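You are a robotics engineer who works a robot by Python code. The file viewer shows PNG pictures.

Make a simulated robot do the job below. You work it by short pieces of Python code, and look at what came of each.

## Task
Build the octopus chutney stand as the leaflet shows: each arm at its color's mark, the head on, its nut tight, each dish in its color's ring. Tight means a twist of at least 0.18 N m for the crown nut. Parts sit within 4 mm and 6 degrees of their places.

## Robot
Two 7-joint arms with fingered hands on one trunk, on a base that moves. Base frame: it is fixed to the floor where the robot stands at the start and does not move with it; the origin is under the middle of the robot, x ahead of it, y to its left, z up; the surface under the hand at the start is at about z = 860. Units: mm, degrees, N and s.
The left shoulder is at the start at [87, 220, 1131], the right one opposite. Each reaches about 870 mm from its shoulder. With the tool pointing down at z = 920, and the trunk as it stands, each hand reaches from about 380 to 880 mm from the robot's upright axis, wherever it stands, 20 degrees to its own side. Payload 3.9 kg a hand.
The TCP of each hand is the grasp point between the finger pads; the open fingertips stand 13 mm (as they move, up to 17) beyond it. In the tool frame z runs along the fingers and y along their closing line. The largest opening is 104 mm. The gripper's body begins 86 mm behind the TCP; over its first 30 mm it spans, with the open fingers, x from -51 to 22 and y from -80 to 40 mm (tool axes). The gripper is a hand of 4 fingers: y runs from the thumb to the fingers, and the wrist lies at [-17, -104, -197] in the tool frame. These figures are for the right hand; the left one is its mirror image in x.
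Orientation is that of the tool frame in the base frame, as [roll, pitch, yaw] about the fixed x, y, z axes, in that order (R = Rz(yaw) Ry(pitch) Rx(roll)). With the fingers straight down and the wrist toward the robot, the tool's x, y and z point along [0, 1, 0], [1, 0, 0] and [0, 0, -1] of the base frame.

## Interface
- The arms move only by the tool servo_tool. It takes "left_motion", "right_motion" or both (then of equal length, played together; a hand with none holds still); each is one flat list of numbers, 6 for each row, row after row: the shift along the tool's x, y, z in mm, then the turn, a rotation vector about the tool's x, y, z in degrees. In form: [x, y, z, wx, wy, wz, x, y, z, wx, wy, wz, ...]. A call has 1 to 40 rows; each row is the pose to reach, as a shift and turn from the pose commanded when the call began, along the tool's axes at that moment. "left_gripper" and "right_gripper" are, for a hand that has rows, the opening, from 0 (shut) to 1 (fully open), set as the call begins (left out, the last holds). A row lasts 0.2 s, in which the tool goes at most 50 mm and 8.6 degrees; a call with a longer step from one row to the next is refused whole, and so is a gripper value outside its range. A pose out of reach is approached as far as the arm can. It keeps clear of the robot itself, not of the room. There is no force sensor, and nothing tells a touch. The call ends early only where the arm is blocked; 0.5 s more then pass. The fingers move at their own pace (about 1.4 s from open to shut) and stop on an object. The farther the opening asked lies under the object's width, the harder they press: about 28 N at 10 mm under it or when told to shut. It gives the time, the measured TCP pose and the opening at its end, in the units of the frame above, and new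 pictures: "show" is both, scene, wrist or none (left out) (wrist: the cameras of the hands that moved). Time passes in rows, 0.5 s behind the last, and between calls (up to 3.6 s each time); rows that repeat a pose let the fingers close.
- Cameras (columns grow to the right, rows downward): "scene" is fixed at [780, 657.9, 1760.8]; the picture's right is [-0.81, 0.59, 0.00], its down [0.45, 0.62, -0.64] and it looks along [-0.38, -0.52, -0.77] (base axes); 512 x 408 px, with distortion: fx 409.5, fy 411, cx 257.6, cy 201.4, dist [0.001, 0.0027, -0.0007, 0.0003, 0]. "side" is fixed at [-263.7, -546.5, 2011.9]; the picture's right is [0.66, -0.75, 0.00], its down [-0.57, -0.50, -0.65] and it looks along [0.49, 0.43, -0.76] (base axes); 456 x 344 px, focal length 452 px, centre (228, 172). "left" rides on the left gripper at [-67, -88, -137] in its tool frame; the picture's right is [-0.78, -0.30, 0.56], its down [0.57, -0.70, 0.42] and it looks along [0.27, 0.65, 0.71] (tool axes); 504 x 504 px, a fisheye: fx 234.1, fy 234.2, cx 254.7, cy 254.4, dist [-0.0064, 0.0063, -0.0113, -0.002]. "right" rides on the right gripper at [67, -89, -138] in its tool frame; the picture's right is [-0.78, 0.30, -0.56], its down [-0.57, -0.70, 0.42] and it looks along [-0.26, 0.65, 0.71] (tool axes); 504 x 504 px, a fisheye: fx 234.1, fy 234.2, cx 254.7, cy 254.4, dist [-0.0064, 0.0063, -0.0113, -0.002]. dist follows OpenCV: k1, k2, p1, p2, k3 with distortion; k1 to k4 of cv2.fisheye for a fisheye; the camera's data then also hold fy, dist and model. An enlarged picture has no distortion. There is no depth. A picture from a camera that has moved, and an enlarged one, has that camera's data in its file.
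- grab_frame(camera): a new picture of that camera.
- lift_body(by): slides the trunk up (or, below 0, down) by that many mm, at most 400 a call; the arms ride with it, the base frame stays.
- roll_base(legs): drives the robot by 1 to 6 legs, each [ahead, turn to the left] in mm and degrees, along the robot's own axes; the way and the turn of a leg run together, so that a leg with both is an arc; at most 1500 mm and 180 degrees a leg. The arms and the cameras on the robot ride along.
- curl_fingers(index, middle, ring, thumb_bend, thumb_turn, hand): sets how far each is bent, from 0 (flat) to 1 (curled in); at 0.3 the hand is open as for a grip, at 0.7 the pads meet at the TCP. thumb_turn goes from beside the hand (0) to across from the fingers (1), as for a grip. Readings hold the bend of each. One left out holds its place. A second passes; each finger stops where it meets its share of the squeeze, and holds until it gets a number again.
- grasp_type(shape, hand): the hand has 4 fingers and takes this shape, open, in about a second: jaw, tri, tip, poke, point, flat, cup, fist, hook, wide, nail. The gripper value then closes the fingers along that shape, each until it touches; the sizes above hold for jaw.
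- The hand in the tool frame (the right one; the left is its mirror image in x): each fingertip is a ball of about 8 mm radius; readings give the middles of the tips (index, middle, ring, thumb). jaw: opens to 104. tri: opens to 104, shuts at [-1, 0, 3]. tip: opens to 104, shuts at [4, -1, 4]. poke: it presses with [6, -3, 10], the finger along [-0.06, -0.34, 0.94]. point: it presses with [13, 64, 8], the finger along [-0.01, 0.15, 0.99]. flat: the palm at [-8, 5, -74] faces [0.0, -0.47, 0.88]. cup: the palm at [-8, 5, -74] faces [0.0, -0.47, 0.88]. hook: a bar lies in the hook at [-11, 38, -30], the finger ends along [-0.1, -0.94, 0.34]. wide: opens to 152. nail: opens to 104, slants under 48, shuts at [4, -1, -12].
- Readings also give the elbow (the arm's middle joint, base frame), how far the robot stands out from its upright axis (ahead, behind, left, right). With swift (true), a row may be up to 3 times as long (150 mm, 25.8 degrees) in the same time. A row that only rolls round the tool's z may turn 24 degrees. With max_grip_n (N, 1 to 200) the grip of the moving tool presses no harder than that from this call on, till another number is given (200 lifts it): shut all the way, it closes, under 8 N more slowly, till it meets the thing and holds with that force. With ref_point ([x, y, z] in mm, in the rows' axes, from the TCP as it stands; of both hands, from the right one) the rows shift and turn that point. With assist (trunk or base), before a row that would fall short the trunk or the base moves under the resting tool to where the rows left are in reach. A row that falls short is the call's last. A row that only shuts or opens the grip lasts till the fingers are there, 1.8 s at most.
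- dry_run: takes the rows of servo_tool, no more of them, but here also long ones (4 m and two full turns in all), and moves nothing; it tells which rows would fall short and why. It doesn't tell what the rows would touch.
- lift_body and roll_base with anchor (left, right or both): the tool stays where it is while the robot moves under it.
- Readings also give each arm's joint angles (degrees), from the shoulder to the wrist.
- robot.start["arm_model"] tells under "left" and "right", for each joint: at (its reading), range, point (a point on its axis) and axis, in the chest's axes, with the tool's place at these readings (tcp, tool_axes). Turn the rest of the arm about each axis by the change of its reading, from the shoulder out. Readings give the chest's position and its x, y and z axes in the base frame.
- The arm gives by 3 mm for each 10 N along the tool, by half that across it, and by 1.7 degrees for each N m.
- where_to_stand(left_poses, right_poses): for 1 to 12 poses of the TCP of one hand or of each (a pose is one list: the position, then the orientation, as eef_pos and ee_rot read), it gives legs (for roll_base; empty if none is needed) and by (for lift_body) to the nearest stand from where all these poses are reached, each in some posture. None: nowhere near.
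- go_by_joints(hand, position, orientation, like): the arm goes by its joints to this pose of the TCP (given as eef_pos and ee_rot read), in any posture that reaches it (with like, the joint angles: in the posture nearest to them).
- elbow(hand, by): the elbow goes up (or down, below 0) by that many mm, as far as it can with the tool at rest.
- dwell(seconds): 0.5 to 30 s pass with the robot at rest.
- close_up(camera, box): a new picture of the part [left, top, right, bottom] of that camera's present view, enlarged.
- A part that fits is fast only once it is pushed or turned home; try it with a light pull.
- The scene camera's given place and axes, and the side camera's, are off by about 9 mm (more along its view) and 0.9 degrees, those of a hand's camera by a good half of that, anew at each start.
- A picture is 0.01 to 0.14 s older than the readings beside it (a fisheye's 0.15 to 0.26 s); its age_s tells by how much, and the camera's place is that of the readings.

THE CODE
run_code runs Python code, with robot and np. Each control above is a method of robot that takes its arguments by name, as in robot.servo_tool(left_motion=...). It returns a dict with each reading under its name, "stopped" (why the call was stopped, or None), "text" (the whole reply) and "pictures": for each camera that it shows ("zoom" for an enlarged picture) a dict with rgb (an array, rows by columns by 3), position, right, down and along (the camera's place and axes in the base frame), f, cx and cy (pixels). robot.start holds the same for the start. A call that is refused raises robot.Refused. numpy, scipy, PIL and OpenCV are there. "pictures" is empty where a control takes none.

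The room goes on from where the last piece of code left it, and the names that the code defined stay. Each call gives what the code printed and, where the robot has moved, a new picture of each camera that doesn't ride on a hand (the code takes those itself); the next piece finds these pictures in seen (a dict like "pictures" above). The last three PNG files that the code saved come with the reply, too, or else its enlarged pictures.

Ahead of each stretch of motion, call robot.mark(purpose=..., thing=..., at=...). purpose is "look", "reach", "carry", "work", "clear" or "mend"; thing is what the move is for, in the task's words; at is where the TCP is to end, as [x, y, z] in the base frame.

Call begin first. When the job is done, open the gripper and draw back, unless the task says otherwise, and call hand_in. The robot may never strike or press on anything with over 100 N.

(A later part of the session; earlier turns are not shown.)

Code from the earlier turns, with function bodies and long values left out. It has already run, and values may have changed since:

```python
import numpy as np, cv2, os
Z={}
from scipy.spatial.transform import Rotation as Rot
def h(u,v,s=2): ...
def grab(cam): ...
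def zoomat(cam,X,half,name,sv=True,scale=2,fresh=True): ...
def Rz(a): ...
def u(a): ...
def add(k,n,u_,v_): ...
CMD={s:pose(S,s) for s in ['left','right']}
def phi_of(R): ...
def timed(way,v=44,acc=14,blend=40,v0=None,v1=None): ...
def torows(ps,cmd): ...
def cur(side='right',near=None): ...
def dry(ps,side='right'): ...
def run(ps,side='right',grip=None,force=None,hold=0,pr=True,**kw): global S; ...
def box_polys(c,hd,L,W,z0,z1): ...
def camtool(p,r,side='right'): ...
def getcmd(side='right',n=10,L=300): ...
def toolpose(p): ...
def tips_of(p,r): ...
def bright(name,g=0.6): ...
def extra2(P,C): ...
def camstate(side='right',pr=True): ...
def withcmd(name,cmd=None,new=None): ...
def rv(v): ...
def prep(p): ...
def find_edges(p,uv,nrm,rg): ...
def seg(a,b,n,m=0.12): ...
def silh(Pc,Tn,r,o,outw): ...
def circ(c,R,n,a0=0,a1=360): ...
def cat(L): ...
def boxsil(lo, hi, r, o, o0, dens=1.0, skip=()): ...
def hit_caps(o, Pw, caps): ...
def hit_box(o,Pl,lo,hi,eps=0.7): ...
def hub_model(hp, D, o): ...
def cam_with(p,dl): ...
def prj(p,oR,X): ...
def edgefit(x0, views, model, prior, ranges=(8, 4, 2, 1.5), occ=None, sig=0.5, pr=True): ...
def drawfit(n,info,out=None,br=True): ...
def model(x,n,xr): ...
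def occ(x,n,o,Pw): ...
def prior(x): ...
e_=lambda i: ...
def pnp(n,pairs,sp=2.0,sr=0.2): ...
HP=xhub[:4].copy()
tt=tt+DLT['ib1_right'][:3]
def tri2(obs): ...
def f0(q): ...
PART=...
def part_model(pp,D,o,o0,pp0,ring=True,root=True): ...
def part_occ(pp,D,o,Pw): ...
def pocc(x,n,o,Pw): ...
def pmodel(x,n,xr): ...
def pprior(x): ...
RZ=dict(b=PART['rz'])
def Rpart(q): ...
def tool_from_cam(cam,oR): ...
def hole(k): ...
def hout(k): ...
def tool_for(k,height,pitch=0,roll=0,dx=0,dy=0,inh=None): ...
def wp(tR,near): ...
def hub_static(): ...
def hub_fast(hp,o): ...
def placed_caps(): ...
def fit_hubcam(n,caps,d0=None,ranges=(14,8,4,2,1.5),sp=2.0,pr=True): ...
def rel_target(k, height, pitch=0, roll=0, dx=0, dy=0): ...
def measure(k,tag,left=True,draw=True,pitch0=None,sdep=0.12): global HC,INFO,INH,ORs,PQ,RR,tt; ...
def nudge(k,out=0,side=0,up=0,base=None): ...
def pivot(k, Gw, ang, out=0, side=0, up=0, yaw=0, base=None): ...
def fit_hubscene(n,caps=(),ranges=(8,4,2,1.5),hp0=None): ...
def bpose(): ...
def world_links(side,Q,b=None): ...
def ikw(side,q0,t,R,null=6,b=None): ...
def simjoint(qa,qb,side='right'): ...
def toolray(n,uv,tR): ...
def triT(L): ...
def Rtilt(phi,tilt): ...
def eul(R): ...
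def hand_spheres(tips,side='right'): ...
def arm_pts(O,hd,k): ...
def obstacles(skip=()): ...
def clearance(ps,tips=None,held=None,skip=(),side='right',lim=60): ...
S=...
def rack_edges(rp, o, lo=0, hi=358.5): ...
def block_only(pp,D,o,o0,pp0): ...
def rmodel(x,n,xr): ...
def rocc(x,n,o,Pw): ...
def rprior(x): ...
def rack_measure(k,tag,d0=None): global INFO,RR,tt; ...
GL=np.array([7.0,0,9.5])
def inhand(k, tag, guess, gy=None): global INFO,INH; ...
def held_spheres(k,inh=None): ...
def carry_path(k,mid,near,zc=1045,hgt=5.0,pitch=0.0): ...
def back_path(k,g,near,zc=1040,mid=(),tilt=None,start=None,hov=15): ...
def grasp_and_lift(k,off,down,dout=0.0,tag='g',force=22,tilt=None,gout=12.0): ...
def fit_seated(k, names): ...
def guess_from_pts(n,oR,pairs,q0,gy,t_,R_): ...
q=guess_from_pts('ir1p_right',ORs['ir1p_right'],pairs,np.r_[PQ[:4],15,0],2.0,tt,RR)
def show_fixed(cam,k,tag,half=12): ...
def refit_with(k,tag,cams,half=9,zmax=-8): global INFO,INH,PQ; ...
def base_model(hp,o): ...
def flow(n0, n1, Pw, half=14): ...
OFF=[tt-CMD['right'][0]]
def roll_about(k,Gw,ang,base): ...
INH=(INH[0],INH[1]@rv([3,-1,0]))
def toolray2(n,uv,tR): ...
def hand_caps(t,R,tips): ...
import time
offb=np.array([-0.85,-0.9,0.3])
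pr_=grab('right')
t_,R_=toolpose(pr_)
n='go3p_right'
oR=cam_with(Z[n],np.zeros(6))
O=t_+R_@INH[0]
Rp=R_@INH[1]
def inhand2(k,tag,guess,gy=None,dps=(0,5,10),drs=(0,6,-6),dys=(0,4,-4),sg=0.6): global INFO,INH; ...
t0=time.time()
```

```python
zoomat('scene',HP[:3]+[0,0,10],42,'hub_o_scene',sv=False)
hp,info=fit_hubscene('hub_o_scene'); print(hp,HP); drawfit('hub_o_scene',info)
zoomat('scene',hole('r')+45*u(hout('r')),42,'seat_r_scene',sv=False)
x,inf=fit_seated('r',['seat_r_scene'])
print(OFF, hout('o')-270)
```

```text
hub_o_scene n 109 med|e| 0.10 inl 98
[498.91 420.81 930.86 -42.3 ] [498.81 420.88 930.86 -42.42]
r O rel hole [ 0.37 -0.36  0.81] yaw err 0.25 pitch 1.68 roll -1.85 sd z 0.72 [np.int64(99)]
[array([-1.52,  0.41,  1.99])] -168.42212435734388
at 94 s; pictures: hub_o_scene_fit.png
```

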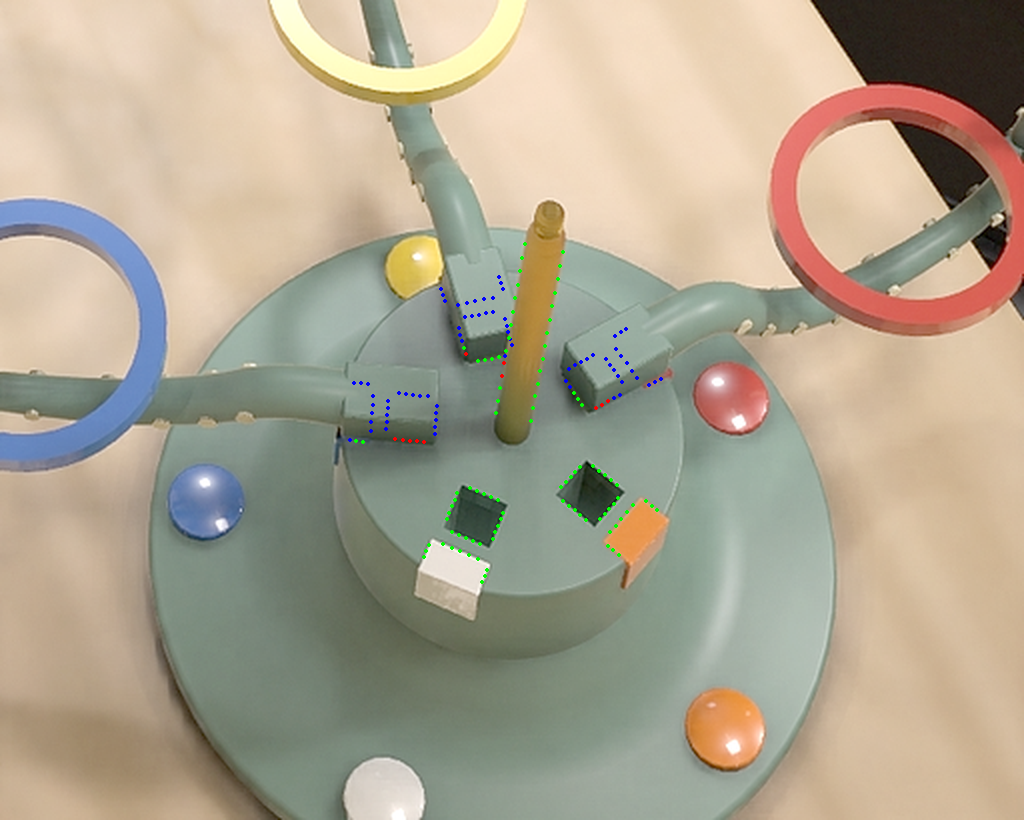

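```python
HP[:]=[498.87,420.84,930.86,-42.35]
OFF=[np.array([-1.5,0.2,1.5])]
for mid,zc in [([(470,400,-150)],1075),([(440,330,-140),(440,440,-160)],1065),([(500,250,-135)],1085)]:
    ps=carry_path('o',mid,hout('o')-270,zc=zc,hgt=6,pitch=-1.0)
    print(len(ps)); clearance(ps,held=held_spheres('o'))
print(wp(ps[-1],-168))
tg,Rg=tool_for('o',-26); print('post top in tool when seated',Rg.T@(HP[:3]+[0,0,103]-tg)); clearance([(tg,Rg)])
r=dry(ps)
```

```text
24
{'post': (8.0, 23, array([11.,  1.,  6.])), 'stand b': (25.7, 23, array([ 9., -1., 33.])), 'stand y': (26.5, 23, array([ 9., -1., 33.])), 'stand r': (12.3, 23, array([ 9., -1., 33.])), 'rack w': (39.4, 0, array([-69.,   7.,  -6.]))}
24
{'post': (8.0, 23, array([11.,  1.,  6.])), 'stand b': (25.7, 23, array([ 9., -1., 33.])), 'stand y': (26.5, 23, array([ 9., -1., 33.])), 'stand r': (12.3, 23, array([ 9., -1., 33.])), 'rack w': (39.4, 0, array([-69.,   7.,  -6.]))}
24
{'post': (8.0, 23, array([11.,  1.,  6.])), 'stand b': (25.7, 23, array([ 9., -1., 33.])), 'stand y': (26.5, 23, array([ 9., -1., 33.])), 'stand r': (12.3, 23, array([ 9., -1., 33.])), 'rack w': (39.3, 0, array([-69.,   7.,  -6.]))}
(array([496.64, 450.69, 973.87]), np.float64(-171.24096125322438), array([-5.73, -1.58,  0.08]))
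post top in tool when seated [ 30.04   9.77 -90.42]
{'post': (8.2, 0, array([   0.,   20., -100.])), 'stand b': (29.8, 0, array([ -0., -10.,   2.])), 'stand y': (24.9, 0, array([ 8., 12.,  3.])), 'stand r': (4.2, 0, array([ 8., 27., -7.]))}
24 every row is in reach
right fingertips at the last pose, as now bent (base frame): [[485.0, 441.0, 971.0], [484.0, 460.0, 974.0], [503.0, 480.0, 1038.0], [507.0, 452.0, 971.0]]
at 94 s; pictures: scene, side
```

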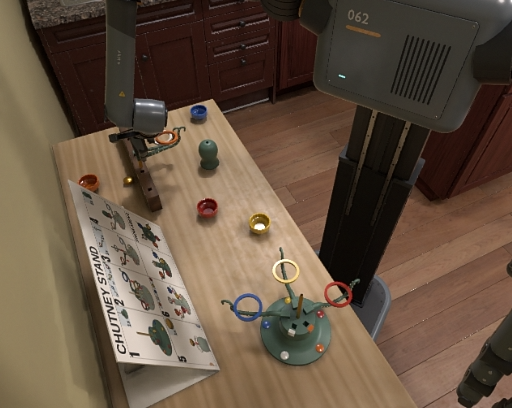

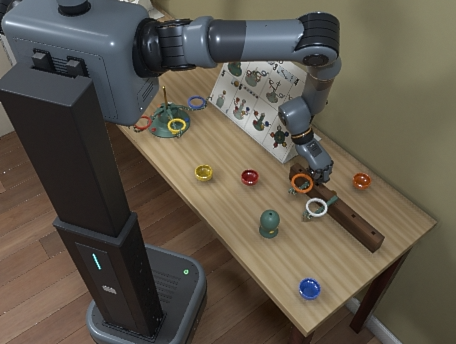

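```python
ps=carry_path('o',[(480,380,-152)],hout('o')-270,zc=1080,hgt=6,pitch=-1.0)
clearance(ps[:-6],held=held_spheres('o')); print(len(ps))
robot.mark(purpose='carry',thing='orange arm',at=[float(v) for v in ps[-1][0]+OFF[0]])
run(ps,hold=2)
inhand('o','io1h',INH,gy=2.2)
```

```text
{'post': (24.4, 17, array([ 9., -1., 33.])), 'rack w': (39.3, 0, array([-69.,   7.,  -6.]))}
24
t 99.3 stop None pos [496.0, 449.6, 972.5] rot [174.2, 1.5, -81.2] w 8.2
  q [64.3, 15.0, -95.6, 47.3, -56.6, 81.0, 46.8] chest [130.7, 256.1, 1441.8] base [131.0, 254.7, 22.6]
  tips [[7.6, 12.0, 3.3], [-11.0, 9.4, 0.5], [-29.4, -4.5, -63.6], [0.6, -10.9, 1.8]] bend [0.66, 0.7, 1.0, 0.66, 1.0]
  err [-0.64 -1.09 -1.37] [-0.08  0.05  0.2 ]
  inliers 33 O in hand [12.41  0.03  8.39] grip pt [4.   1.84 0.32] yaw 358.2957835993526 pitch 7.313429434042333 roll -7.804489898905384
at 99 s; pictures: scene, side, io1hp_right_fit.png, io1hr_right_fit.png
```

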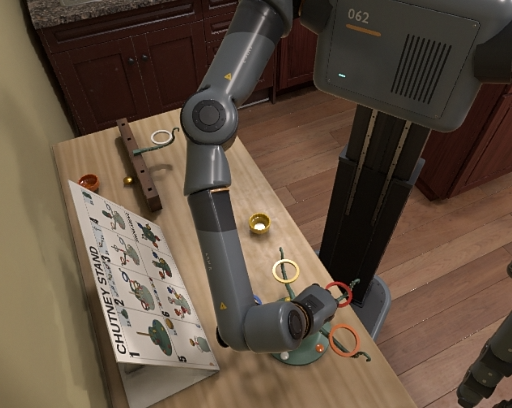

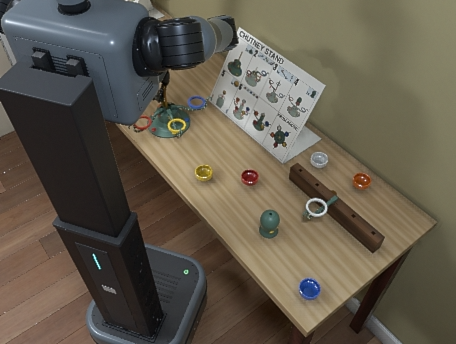

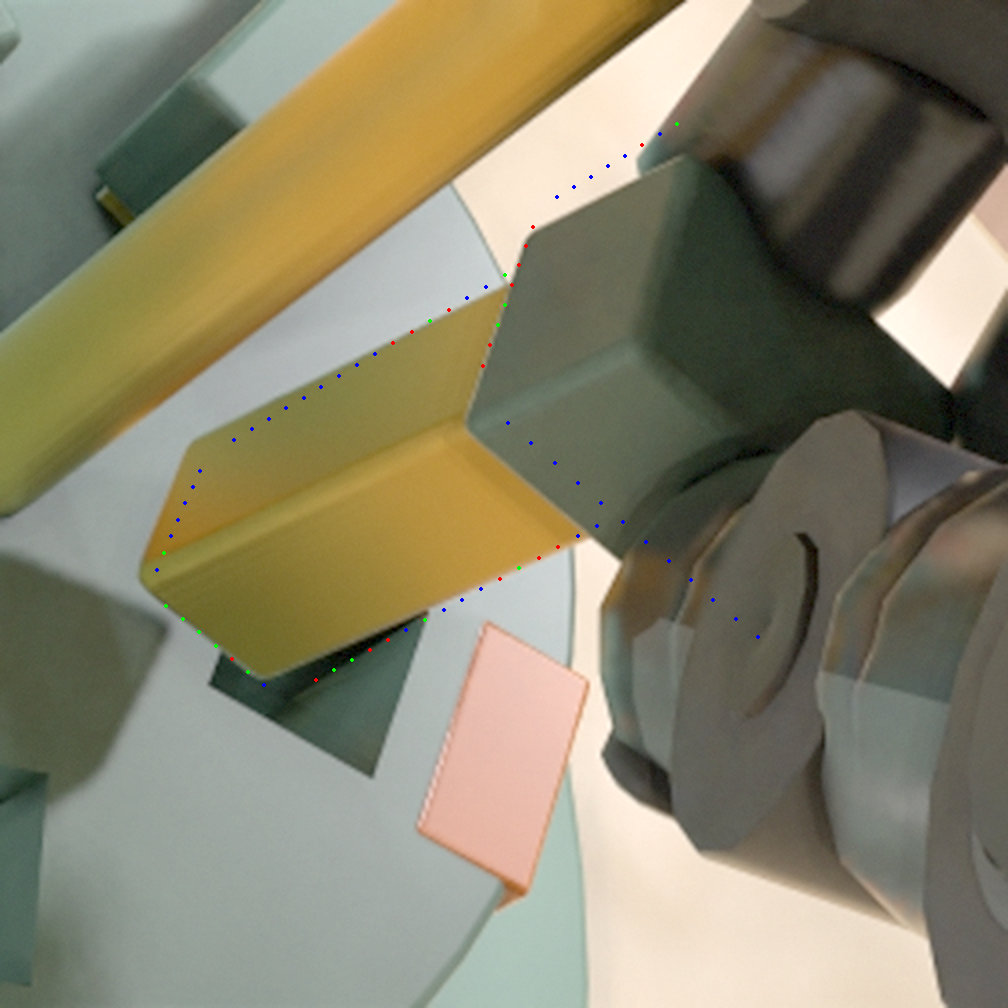

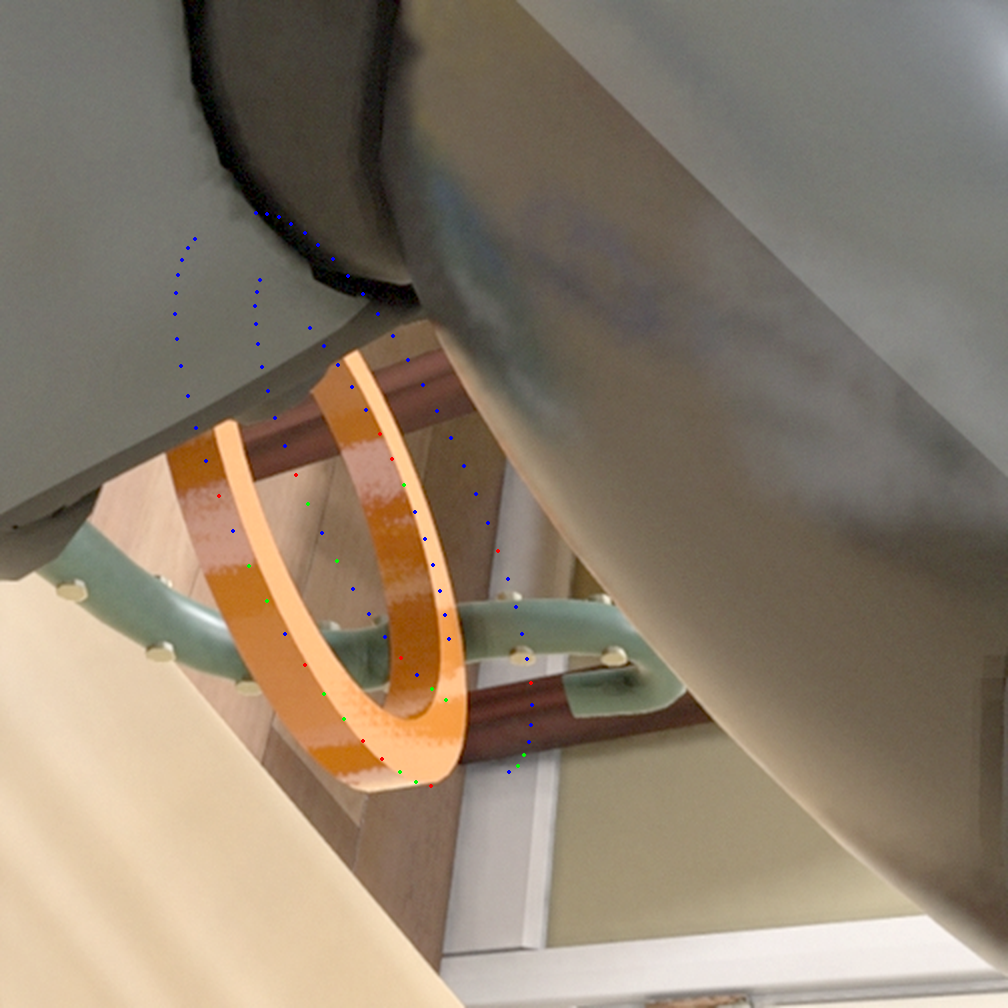

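```python
n='io1hp_right'; oR=cam_with(Z[n],np.zeros(6)); pr_=grab('right'); t_,R_=toolpose(pr_)
pairs=[((-4.87,4.87,-26.5),(188/2,443/2)),((-4.87,-4.87,-26.5),(133/2,578/2)),((4.87,-4.87,-26.5),(260/2,686/2)),((-6.2,6.6,0),(527/2,228/2)),((-6.2,-6.6,0),(462/2,428/2)),((-6.2,6.6,11.9),(691/2,148/2)),((-6.2,-6.6,11.9),(637/2,350/2))]
O=t_+R_@h(9,0.8,12); q=guess_from_pts(n,oR,pairs,np.r_[O,hout('o'),10,0],2.0,t_,R_)
inhand('o','io1h',(R_.T@(q[:3]-t_),R_.T@Rpart(q)),gy=2.0)
```

```text
Traceback (most recent call last):
  File "code96", line 3, in <module>
    O=t_+R_@h(9,0.8,12); q=guess_from_pts(n,oR,pairs,np.r_[O,hout('o'),10,0],2.0,t_,R_)
         ~~^~~~~~~~~~~~
ValueError: matmul: Input operand 1 has a mismatch in its core dimension 0, with gufunc signature (n?,k),(k,m?)->(n?,m?) (size 2 is different from 3)
at 99 s; pictures: none, as the robot has not moved
```

```python
O=t_+R_@np.array([9,0.8,12]); q=guess_from_pts(n,oR,pairs,np.r_[O,hout('o'),10,0],2.0,t_,R_)
inhand('o','io1h',(R_.T@(q[:3]-t_),R_.T@Rpart(q)),gy=2.0)
```

```text
  pts fit [487.64 427.26 945.57  97.22   4.13  16.54] 20.503515919238566
  inliers 19 O in hand [26.69  2.69 15.5 ] grip pt [17.29  2.05  8.39] yaw 362.03088159138974 pitch 14.540833289637643 roll 11.45099659370852
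at 99 s; pictures: io1hp_right_fit.png, io1hr_right_fit.png
```

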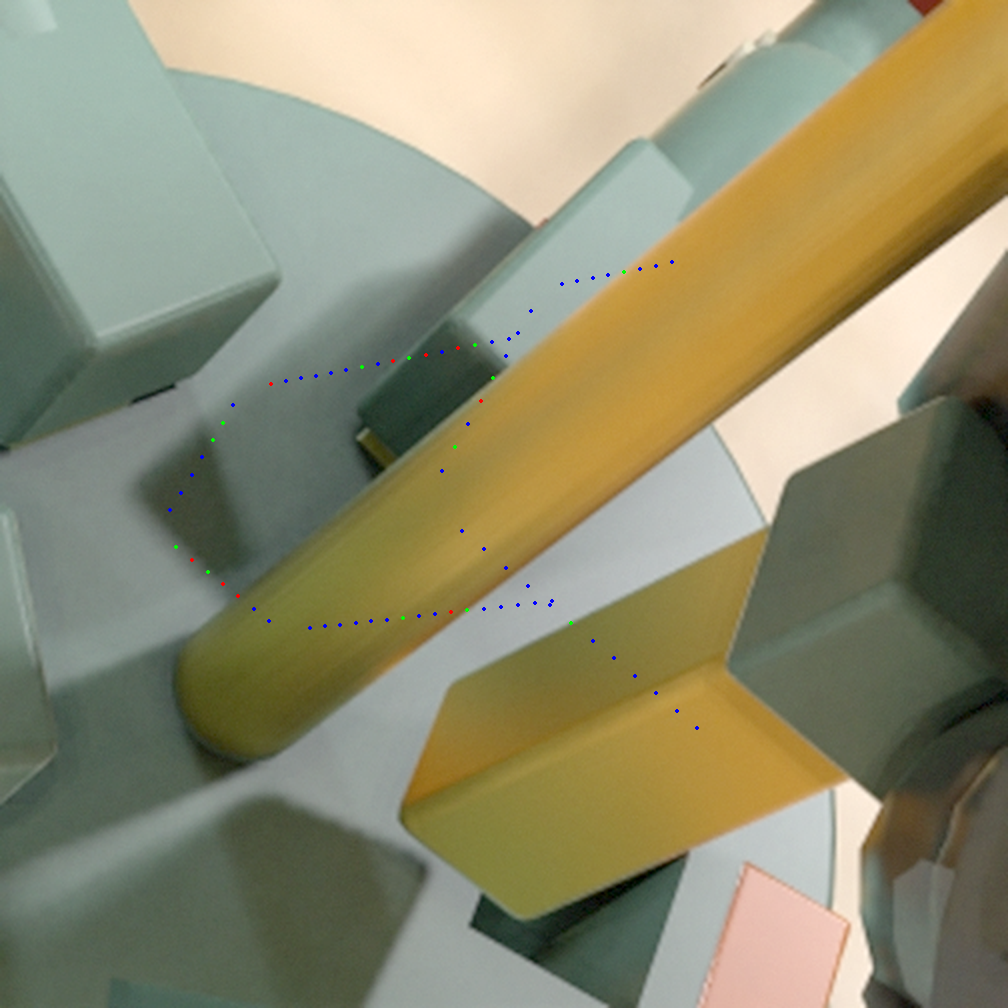

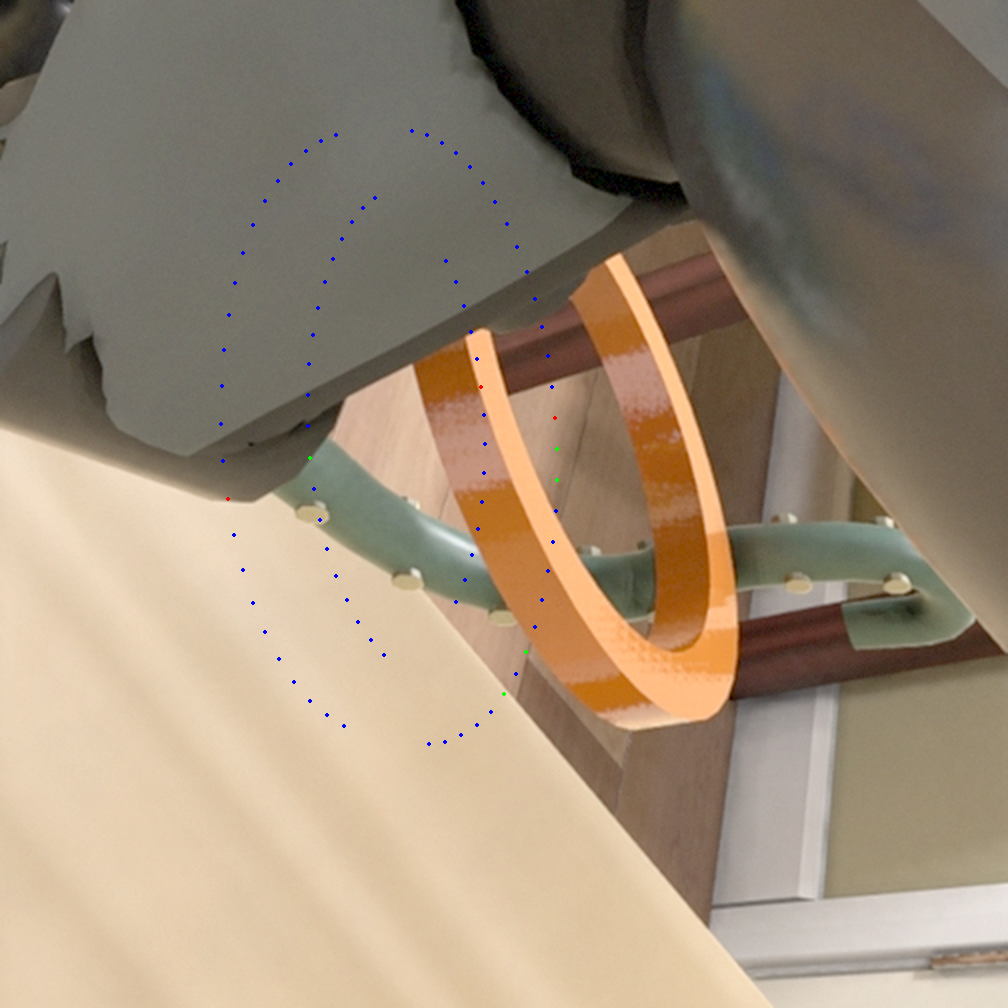

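```python
n='io1hp_right'; oR=cam_with(Z[n],np.zeros(6))
pairs=[((-4.87,4.87,-26.5),(450,685)),((-4.87,-4.87,-26.5),(395,820)),((4.87,-4.87,-26.5),(522,926)),((-6.2,6.6,0),(788,474)),((-6.2,-6.6,0),(722,668)),((-6.2,6.6,11.9),(950,392)),((-6.2,-6.6,11.9),(897,590))]
O=t_+R_@np.array([9,0.8,12]); q=guess_from_pts(n,oR,pairs,np.r_[O,hout('o'),10,0],2.0,t_,R_)
inhand('o','io1h',(R_.T@(q[:3]-t_),R_.T@Rpart(q)),gy=2.0)
```

```text
pts fit [495.63 440.1  958.2   99.05  10.44  -4.25] 2.9709973454871865
  inliers 91 O in hand [11.49  0.61 11.58] grip pt [2.68 2.22 3.9 ] yaw 360.4422185890684 pitch 10.430776892153874 roll -4.876087784311167
at 99 s; pictures: io1hp_right_fit.png, io1hr_right_fit.png
```

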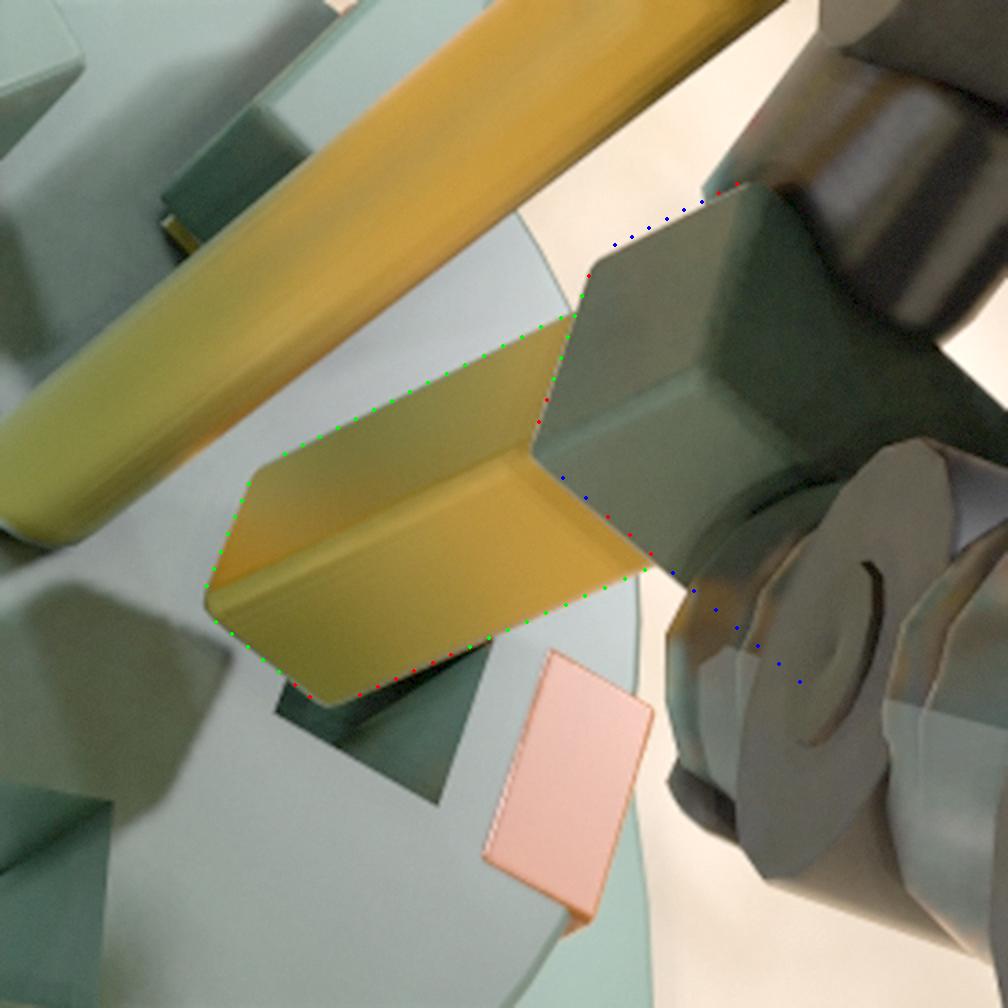

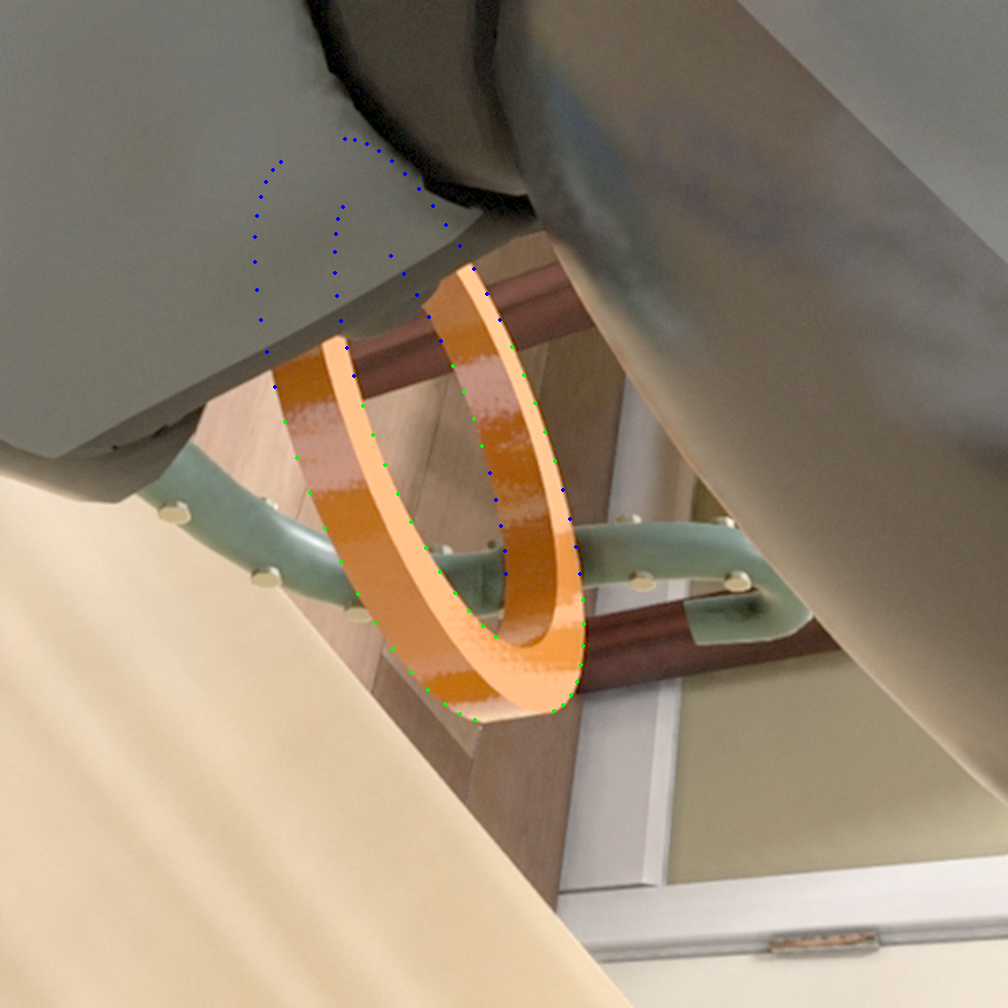

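```python
e=measure('o','io1',left=False,sdep=0.15)
show_fixed('side','o','io1')
```

```text
hub inliers 72 of 85
  right cam delta [-0.86 -0.73  2.58 -0.12  0.13  0.04] | tool-cmd [-1.37 -1.01  0.22] [-0.09  0.07  0.2 ]
   io1p_right n 58 med|e| 0.23 inl 48
   io1r_right n 41 med|e| 0.15 inl 41
  TIP rel hole (out,side,up) [-9.07 -2.05  5.73]  yaw err -2.23 pitch 10.50 roll -4.79 rz 49.8 sd [0.1  0.04 0.16 0.07 0.04 0.07]
  O rel hole [-4.18 -0.04 31.66] in hand [11.55  0.55 11.39] change [ 0.06 -0.06 -0.19] [-0.06 -0.04 -0.01]
  post top in tool [ 27.49   6.99 -60.1 ]
at 99 s; pictures: io1_right_fit.png, io1p_right_fit.png, io1_side_fit.png
```

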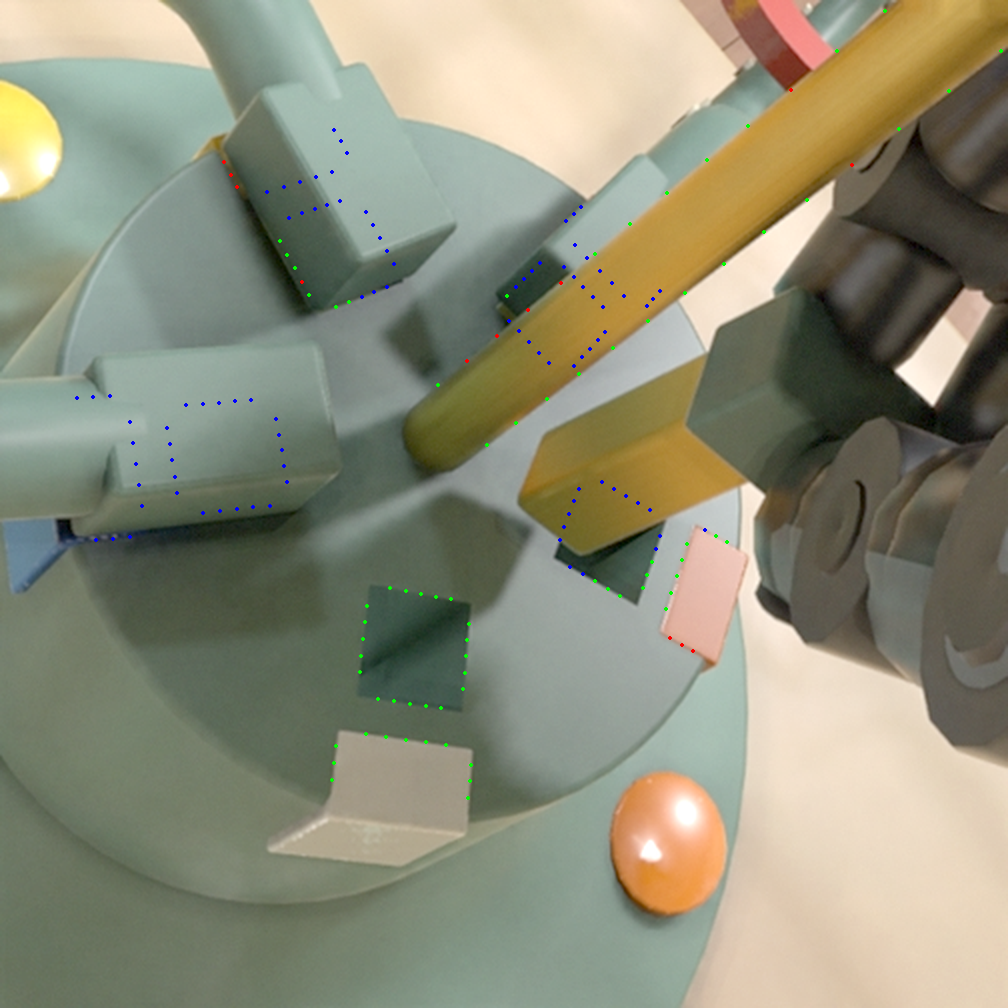

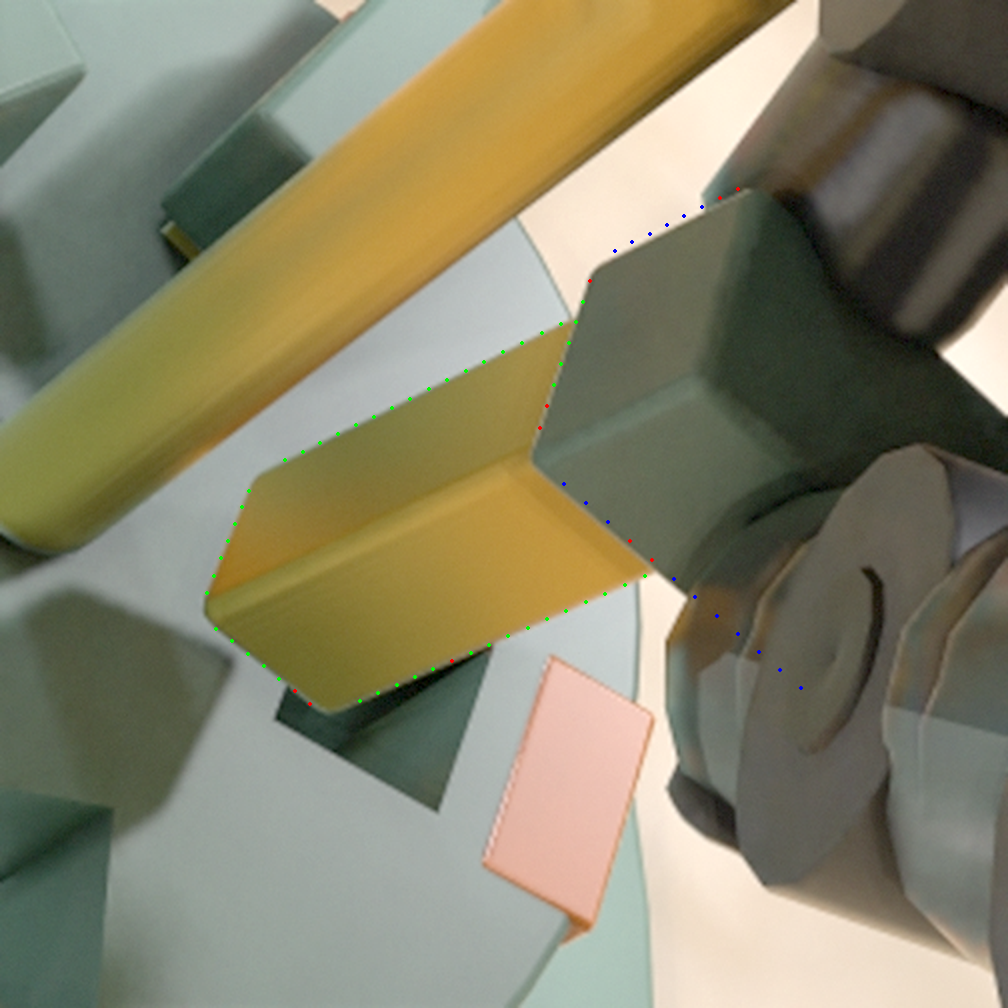

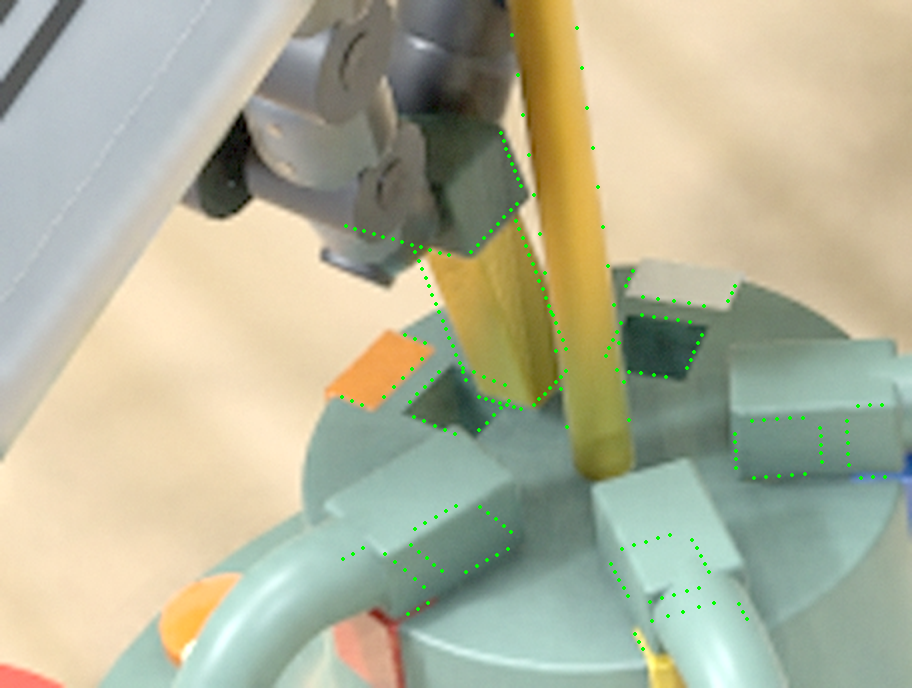

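```python
refit_with('o','io1',['side'])
OFF=[tt-CMD['right'][0]]
for hgt,p_,r_ in [(3,1.0,-1.0),(-8,1.0,-1.0),(-14,1,-1),(3,3,-2)]:
    tg,Rg=tool_for('o',hgt,p_,r_); print(hgt,wp((tg,Rg),-168),'post top',Rg.T@(HP[:3]+[0,0,103]-tg)); clearance([(tg,Rg)],lim=15)
```

```text
io1p_right n 56 med|e| 0.25 inl 50
   io1r_right n 41 med|e| 0.13 inl 41
   io1p_side n 17 med|e| 0.67 inl 9
  TIP [-9.25 -2.39  6.26]  yaw err -2.06 pitch 10.52 roll -4.77 in hand [11.7   0.26 10.82] grip [2.89 1.9  3.14]
3 (array([494.22, 452.43, 972.97]), np.float64(-167.6437454015946), array([ -9.56, -11.07,   0.93])) post top [ 19.77  12.34 -64.69]
{'post': (12.1, 0, array([ 12.,  37., -66.]))}
-8 (array([494.22, 452.43, 961.97]), np.float64(-167.6437454015946), array([ -9.56, -11.07,   0.93])) post top [ 17.68  14.17 -75.33]
{'post': (7.7, 0, array([   0.,   20., -100.])), 'stand r': (14.9, 0, array([ 8., 12.,  3.]))}
-14 (array([494.22, 452.43, 955.97]), np.float64(-167.6437454015946), array([ -9.56, -11.07,   0.93])) post top [ 16.55  15.17 -81.14]
{'post': (2.2, 0, array([   0.,   20., -100.])), 'stand r': (10.8, 0, array([ 8., 12.,  3.]))}
3 (array([493.28, 453.63, 972.62]), np.float64(-167.97440056514122), array([-8.59, -9.05,  0.68])) post top [ 23.31  10.52 -64.82]
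{'post': (14.9, 0, array([ 12.,  37., -66.]))}
at 99 s; pictures: io1p_side_fit.png
```

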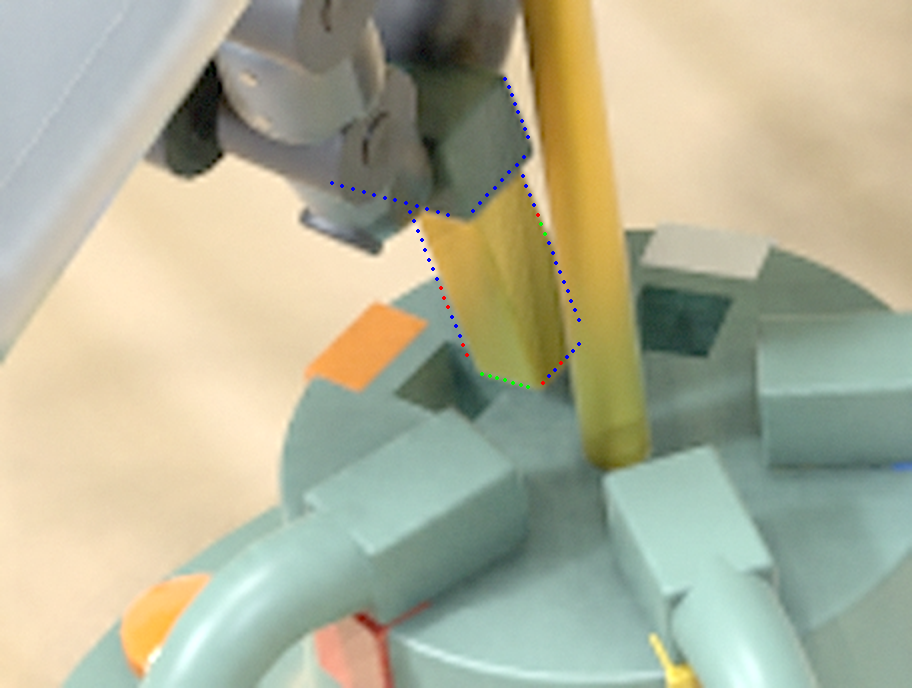

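```python
w=wp(rel_target('o',3.2,pitch=1.0,roll=-1.0),-168)
ps=timed([cur(near=-168),w],v=9,acc=4)
print(len(ps))
robot.mark(purpose='carry',thing='orange arm',at=[float(v) for v in w[0]+OFF[0]])
run(ps,hold=2)
inhand('o','io2h',INH,gy=2.0)
e=measure('o','io2',left=False,sdep=0.15,draw=False)
refit_with('o','io2',['side']); drawfit('io2p_right',INFO)
```

```text
9
t 101.6 stop None pos [495.6, 453.4, 971.7] rot [170.4, 11.0, -79.9] w 8.1
  q [60.9, 17.2, -92.3, 47.2, -54.0, 81.3, 36.4] chest [130.7, 256.2, 1441.8] base [131.0, 254.7, 22.7]
  tips [[7.6, 12.0, 3.3], [-11.0, 9.4, 0.5], [-29.4, -4.5, -63.6], [0.6, -10.9, 1.8]] bend [0.67, 0.7, 1.0, 0.66, 1.0]
  err [ 0.01 -0.05 -1.24] [ 0.01 -0.12 -0.2 ]
  inliers 96 O in hand [11.62  0.3  11.41] grip pt [2.78 1.91 3.76] yaw 359.6643643065084 pitch 1.136285824065649 roll -0.7505525430295913
  hub inliers 65 of 78
  right cam delta [-1.49 -1.81  1.88 -0.05 -0.02 -0.24] | tool-cmd [-0.19 -0.37  1.29] [-0.01 -0.14 -0.54]
   io2p_right n 64 med|e| 0.14 inl 55
   io2r_right n 41 med|e| 0.20 inl 39
  TIP rel hole (out,side,up) [ 0.65 -0.77  3.45]  yaw err -0.42 pitch 1.27 roll -0.76 rz 50.3 sd [0.11 0.05 0.12 0.07 0.04 0.06]
  O rel hole [ 1.24 -0.42 29.9 ] in hand [11.52  0.44 11.72] change [-0.1   0.14  0.31] [ 0.    0.08 -0.05]
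  post top in tool [ 20.42  12.79 -63.46]
   io2p_right n 62 med|e| 0.20 inl 48
   io2r_right n 41 med|e| 0.18 inl 40
   io2p_side n 38 med|e| 0.52 inl 25
  TIP [ 0.51 -0.97  3.77]  yaw err -0.34 pitch 1.30 roll -0.78 in hand [11.58  0.3  11.35] grip [2.73 1.92 3.71]
at 102 s; pictures: scene, side, io2hr_right_fit.png, io2p_side_fit.png, io2p_right_fit.png
```

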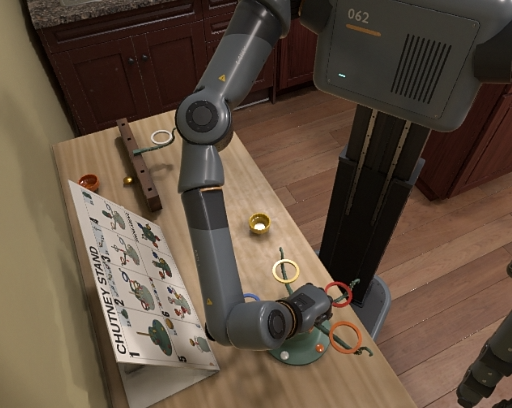

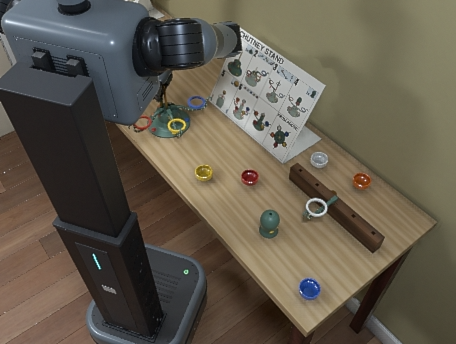

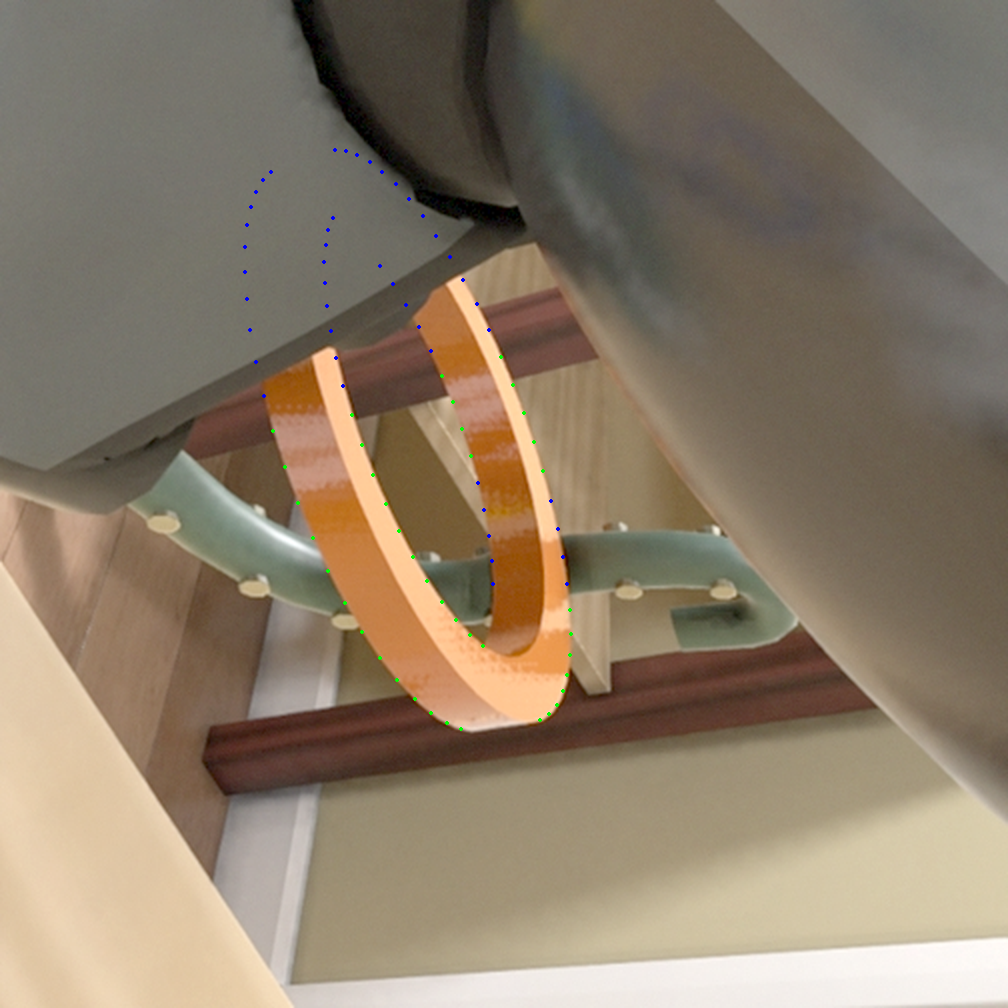

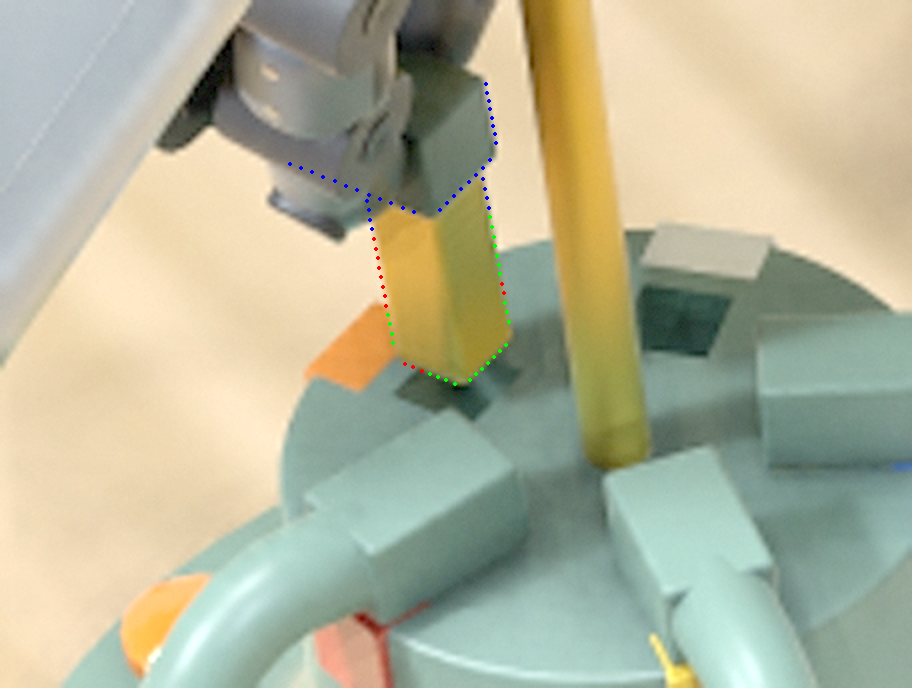

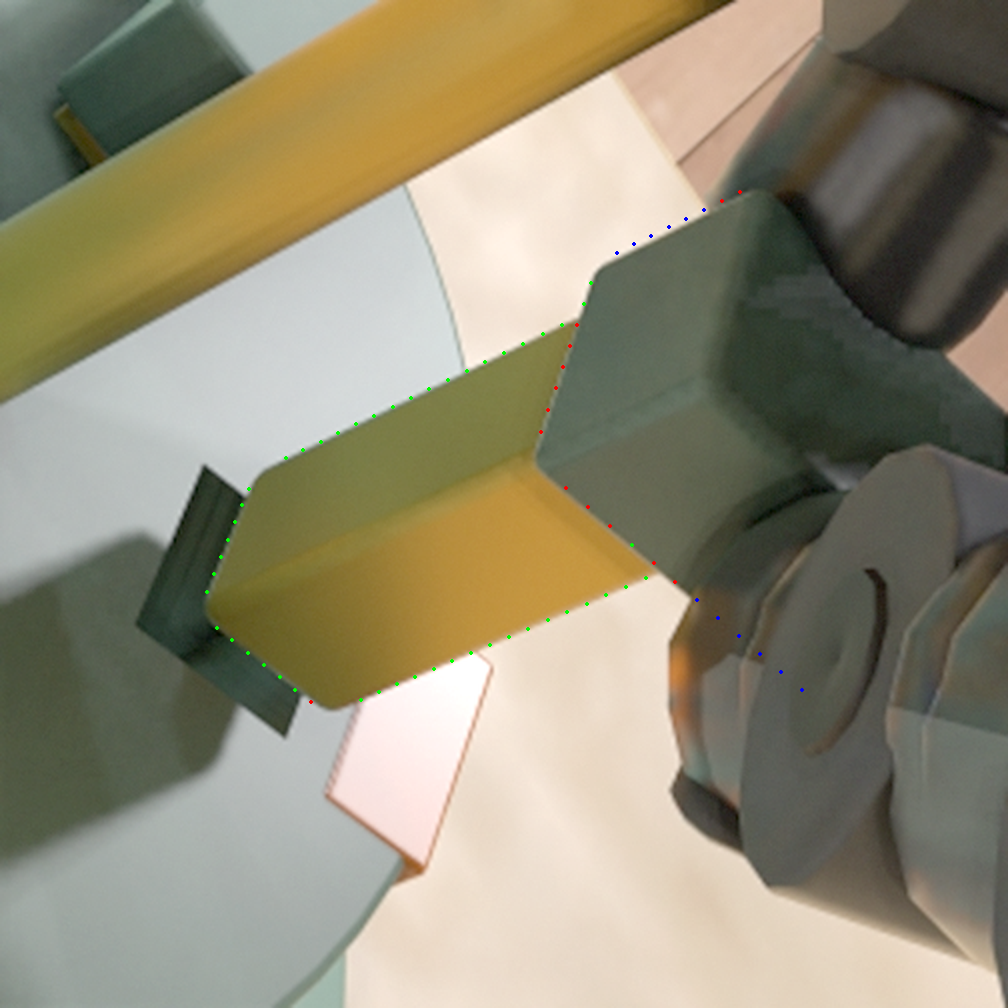

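```python
OFF=[tt-CMD['right'][0]]
run([nudge('o',-0.45,0.85,-1.2),nudge('o',-0.45,0.85,-2.5)],hold=1)
e=measure('o','io3',left=False,sdep=0.15,draw=False)
refit_with('o','io3',['side']); drawfit('io3p_right',INFO)
```

```text
t 102.4 stop None pos [495.7, 453.8, 970.5] rot [170.4, 11.0, -79.9] w 8.1
  q [60.7, 17.0, -92.4, 46.7, -54.1, 81.3, 36.1] chest [130.7, 256.1, 1441.8] base [131.0, 254.7, 22.7]
  tips [[7.6, 12.0, 3.3], [-11.0, 9.4, 0.5], [-29.4, -4.5, -63.6], [0.6, -10.9, 1.8]] bend [0.67, 0.7, 1.0, 0.66, 1.0]
  err [0.85 0.97 0.06] [ 0.01 -0.12 -0.2 ]
  hub inliers 64 of 76
  right cam delta [-1.31 -1.55  4.45  0.05 -0.09 -0.27] | tool-cmd [ 0.15 -0.29  2.34] [-0.04 -0.27 -0.61]
   io3p_right n 63 med|e| 0.14 inl 54
   io3r_right n 41 med|e| 0.16 inl 39
  TIP rel hole (out,side,up) [ 0.13 -0.38  2.01]  yaw err -0.47 pitch 1.35 roll -0.89 rz 50.3 sd [0.1  0.05 0.12 0.07 0.04 0.06]
  O rel hole [ 0.76  0.03 28.47] in hand [11.54  0.41 11.7 ] change [-0.04  0.11  0.35] [ 0.01  0.   -0.06]
  post top in tool [ 19.75  12.37 -64.87]
   io3p_right n 61 med|e| 0.19 inl 51
   io3r_right n 41 med|e| 0.16 inl 41
   io3p_side n 36 med|e| 0.38 inl 28
  TIP [-0.05 -0.64  2.29]  yaw err -0.38 pitch 1.35 roll -0.92 in hand [11.66  0.22 11.35] grip [2.81 1.84 3.72]
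at 102 s; pictures: scene, side, io3p_side_fit.png, io3p_right_fit.png
```

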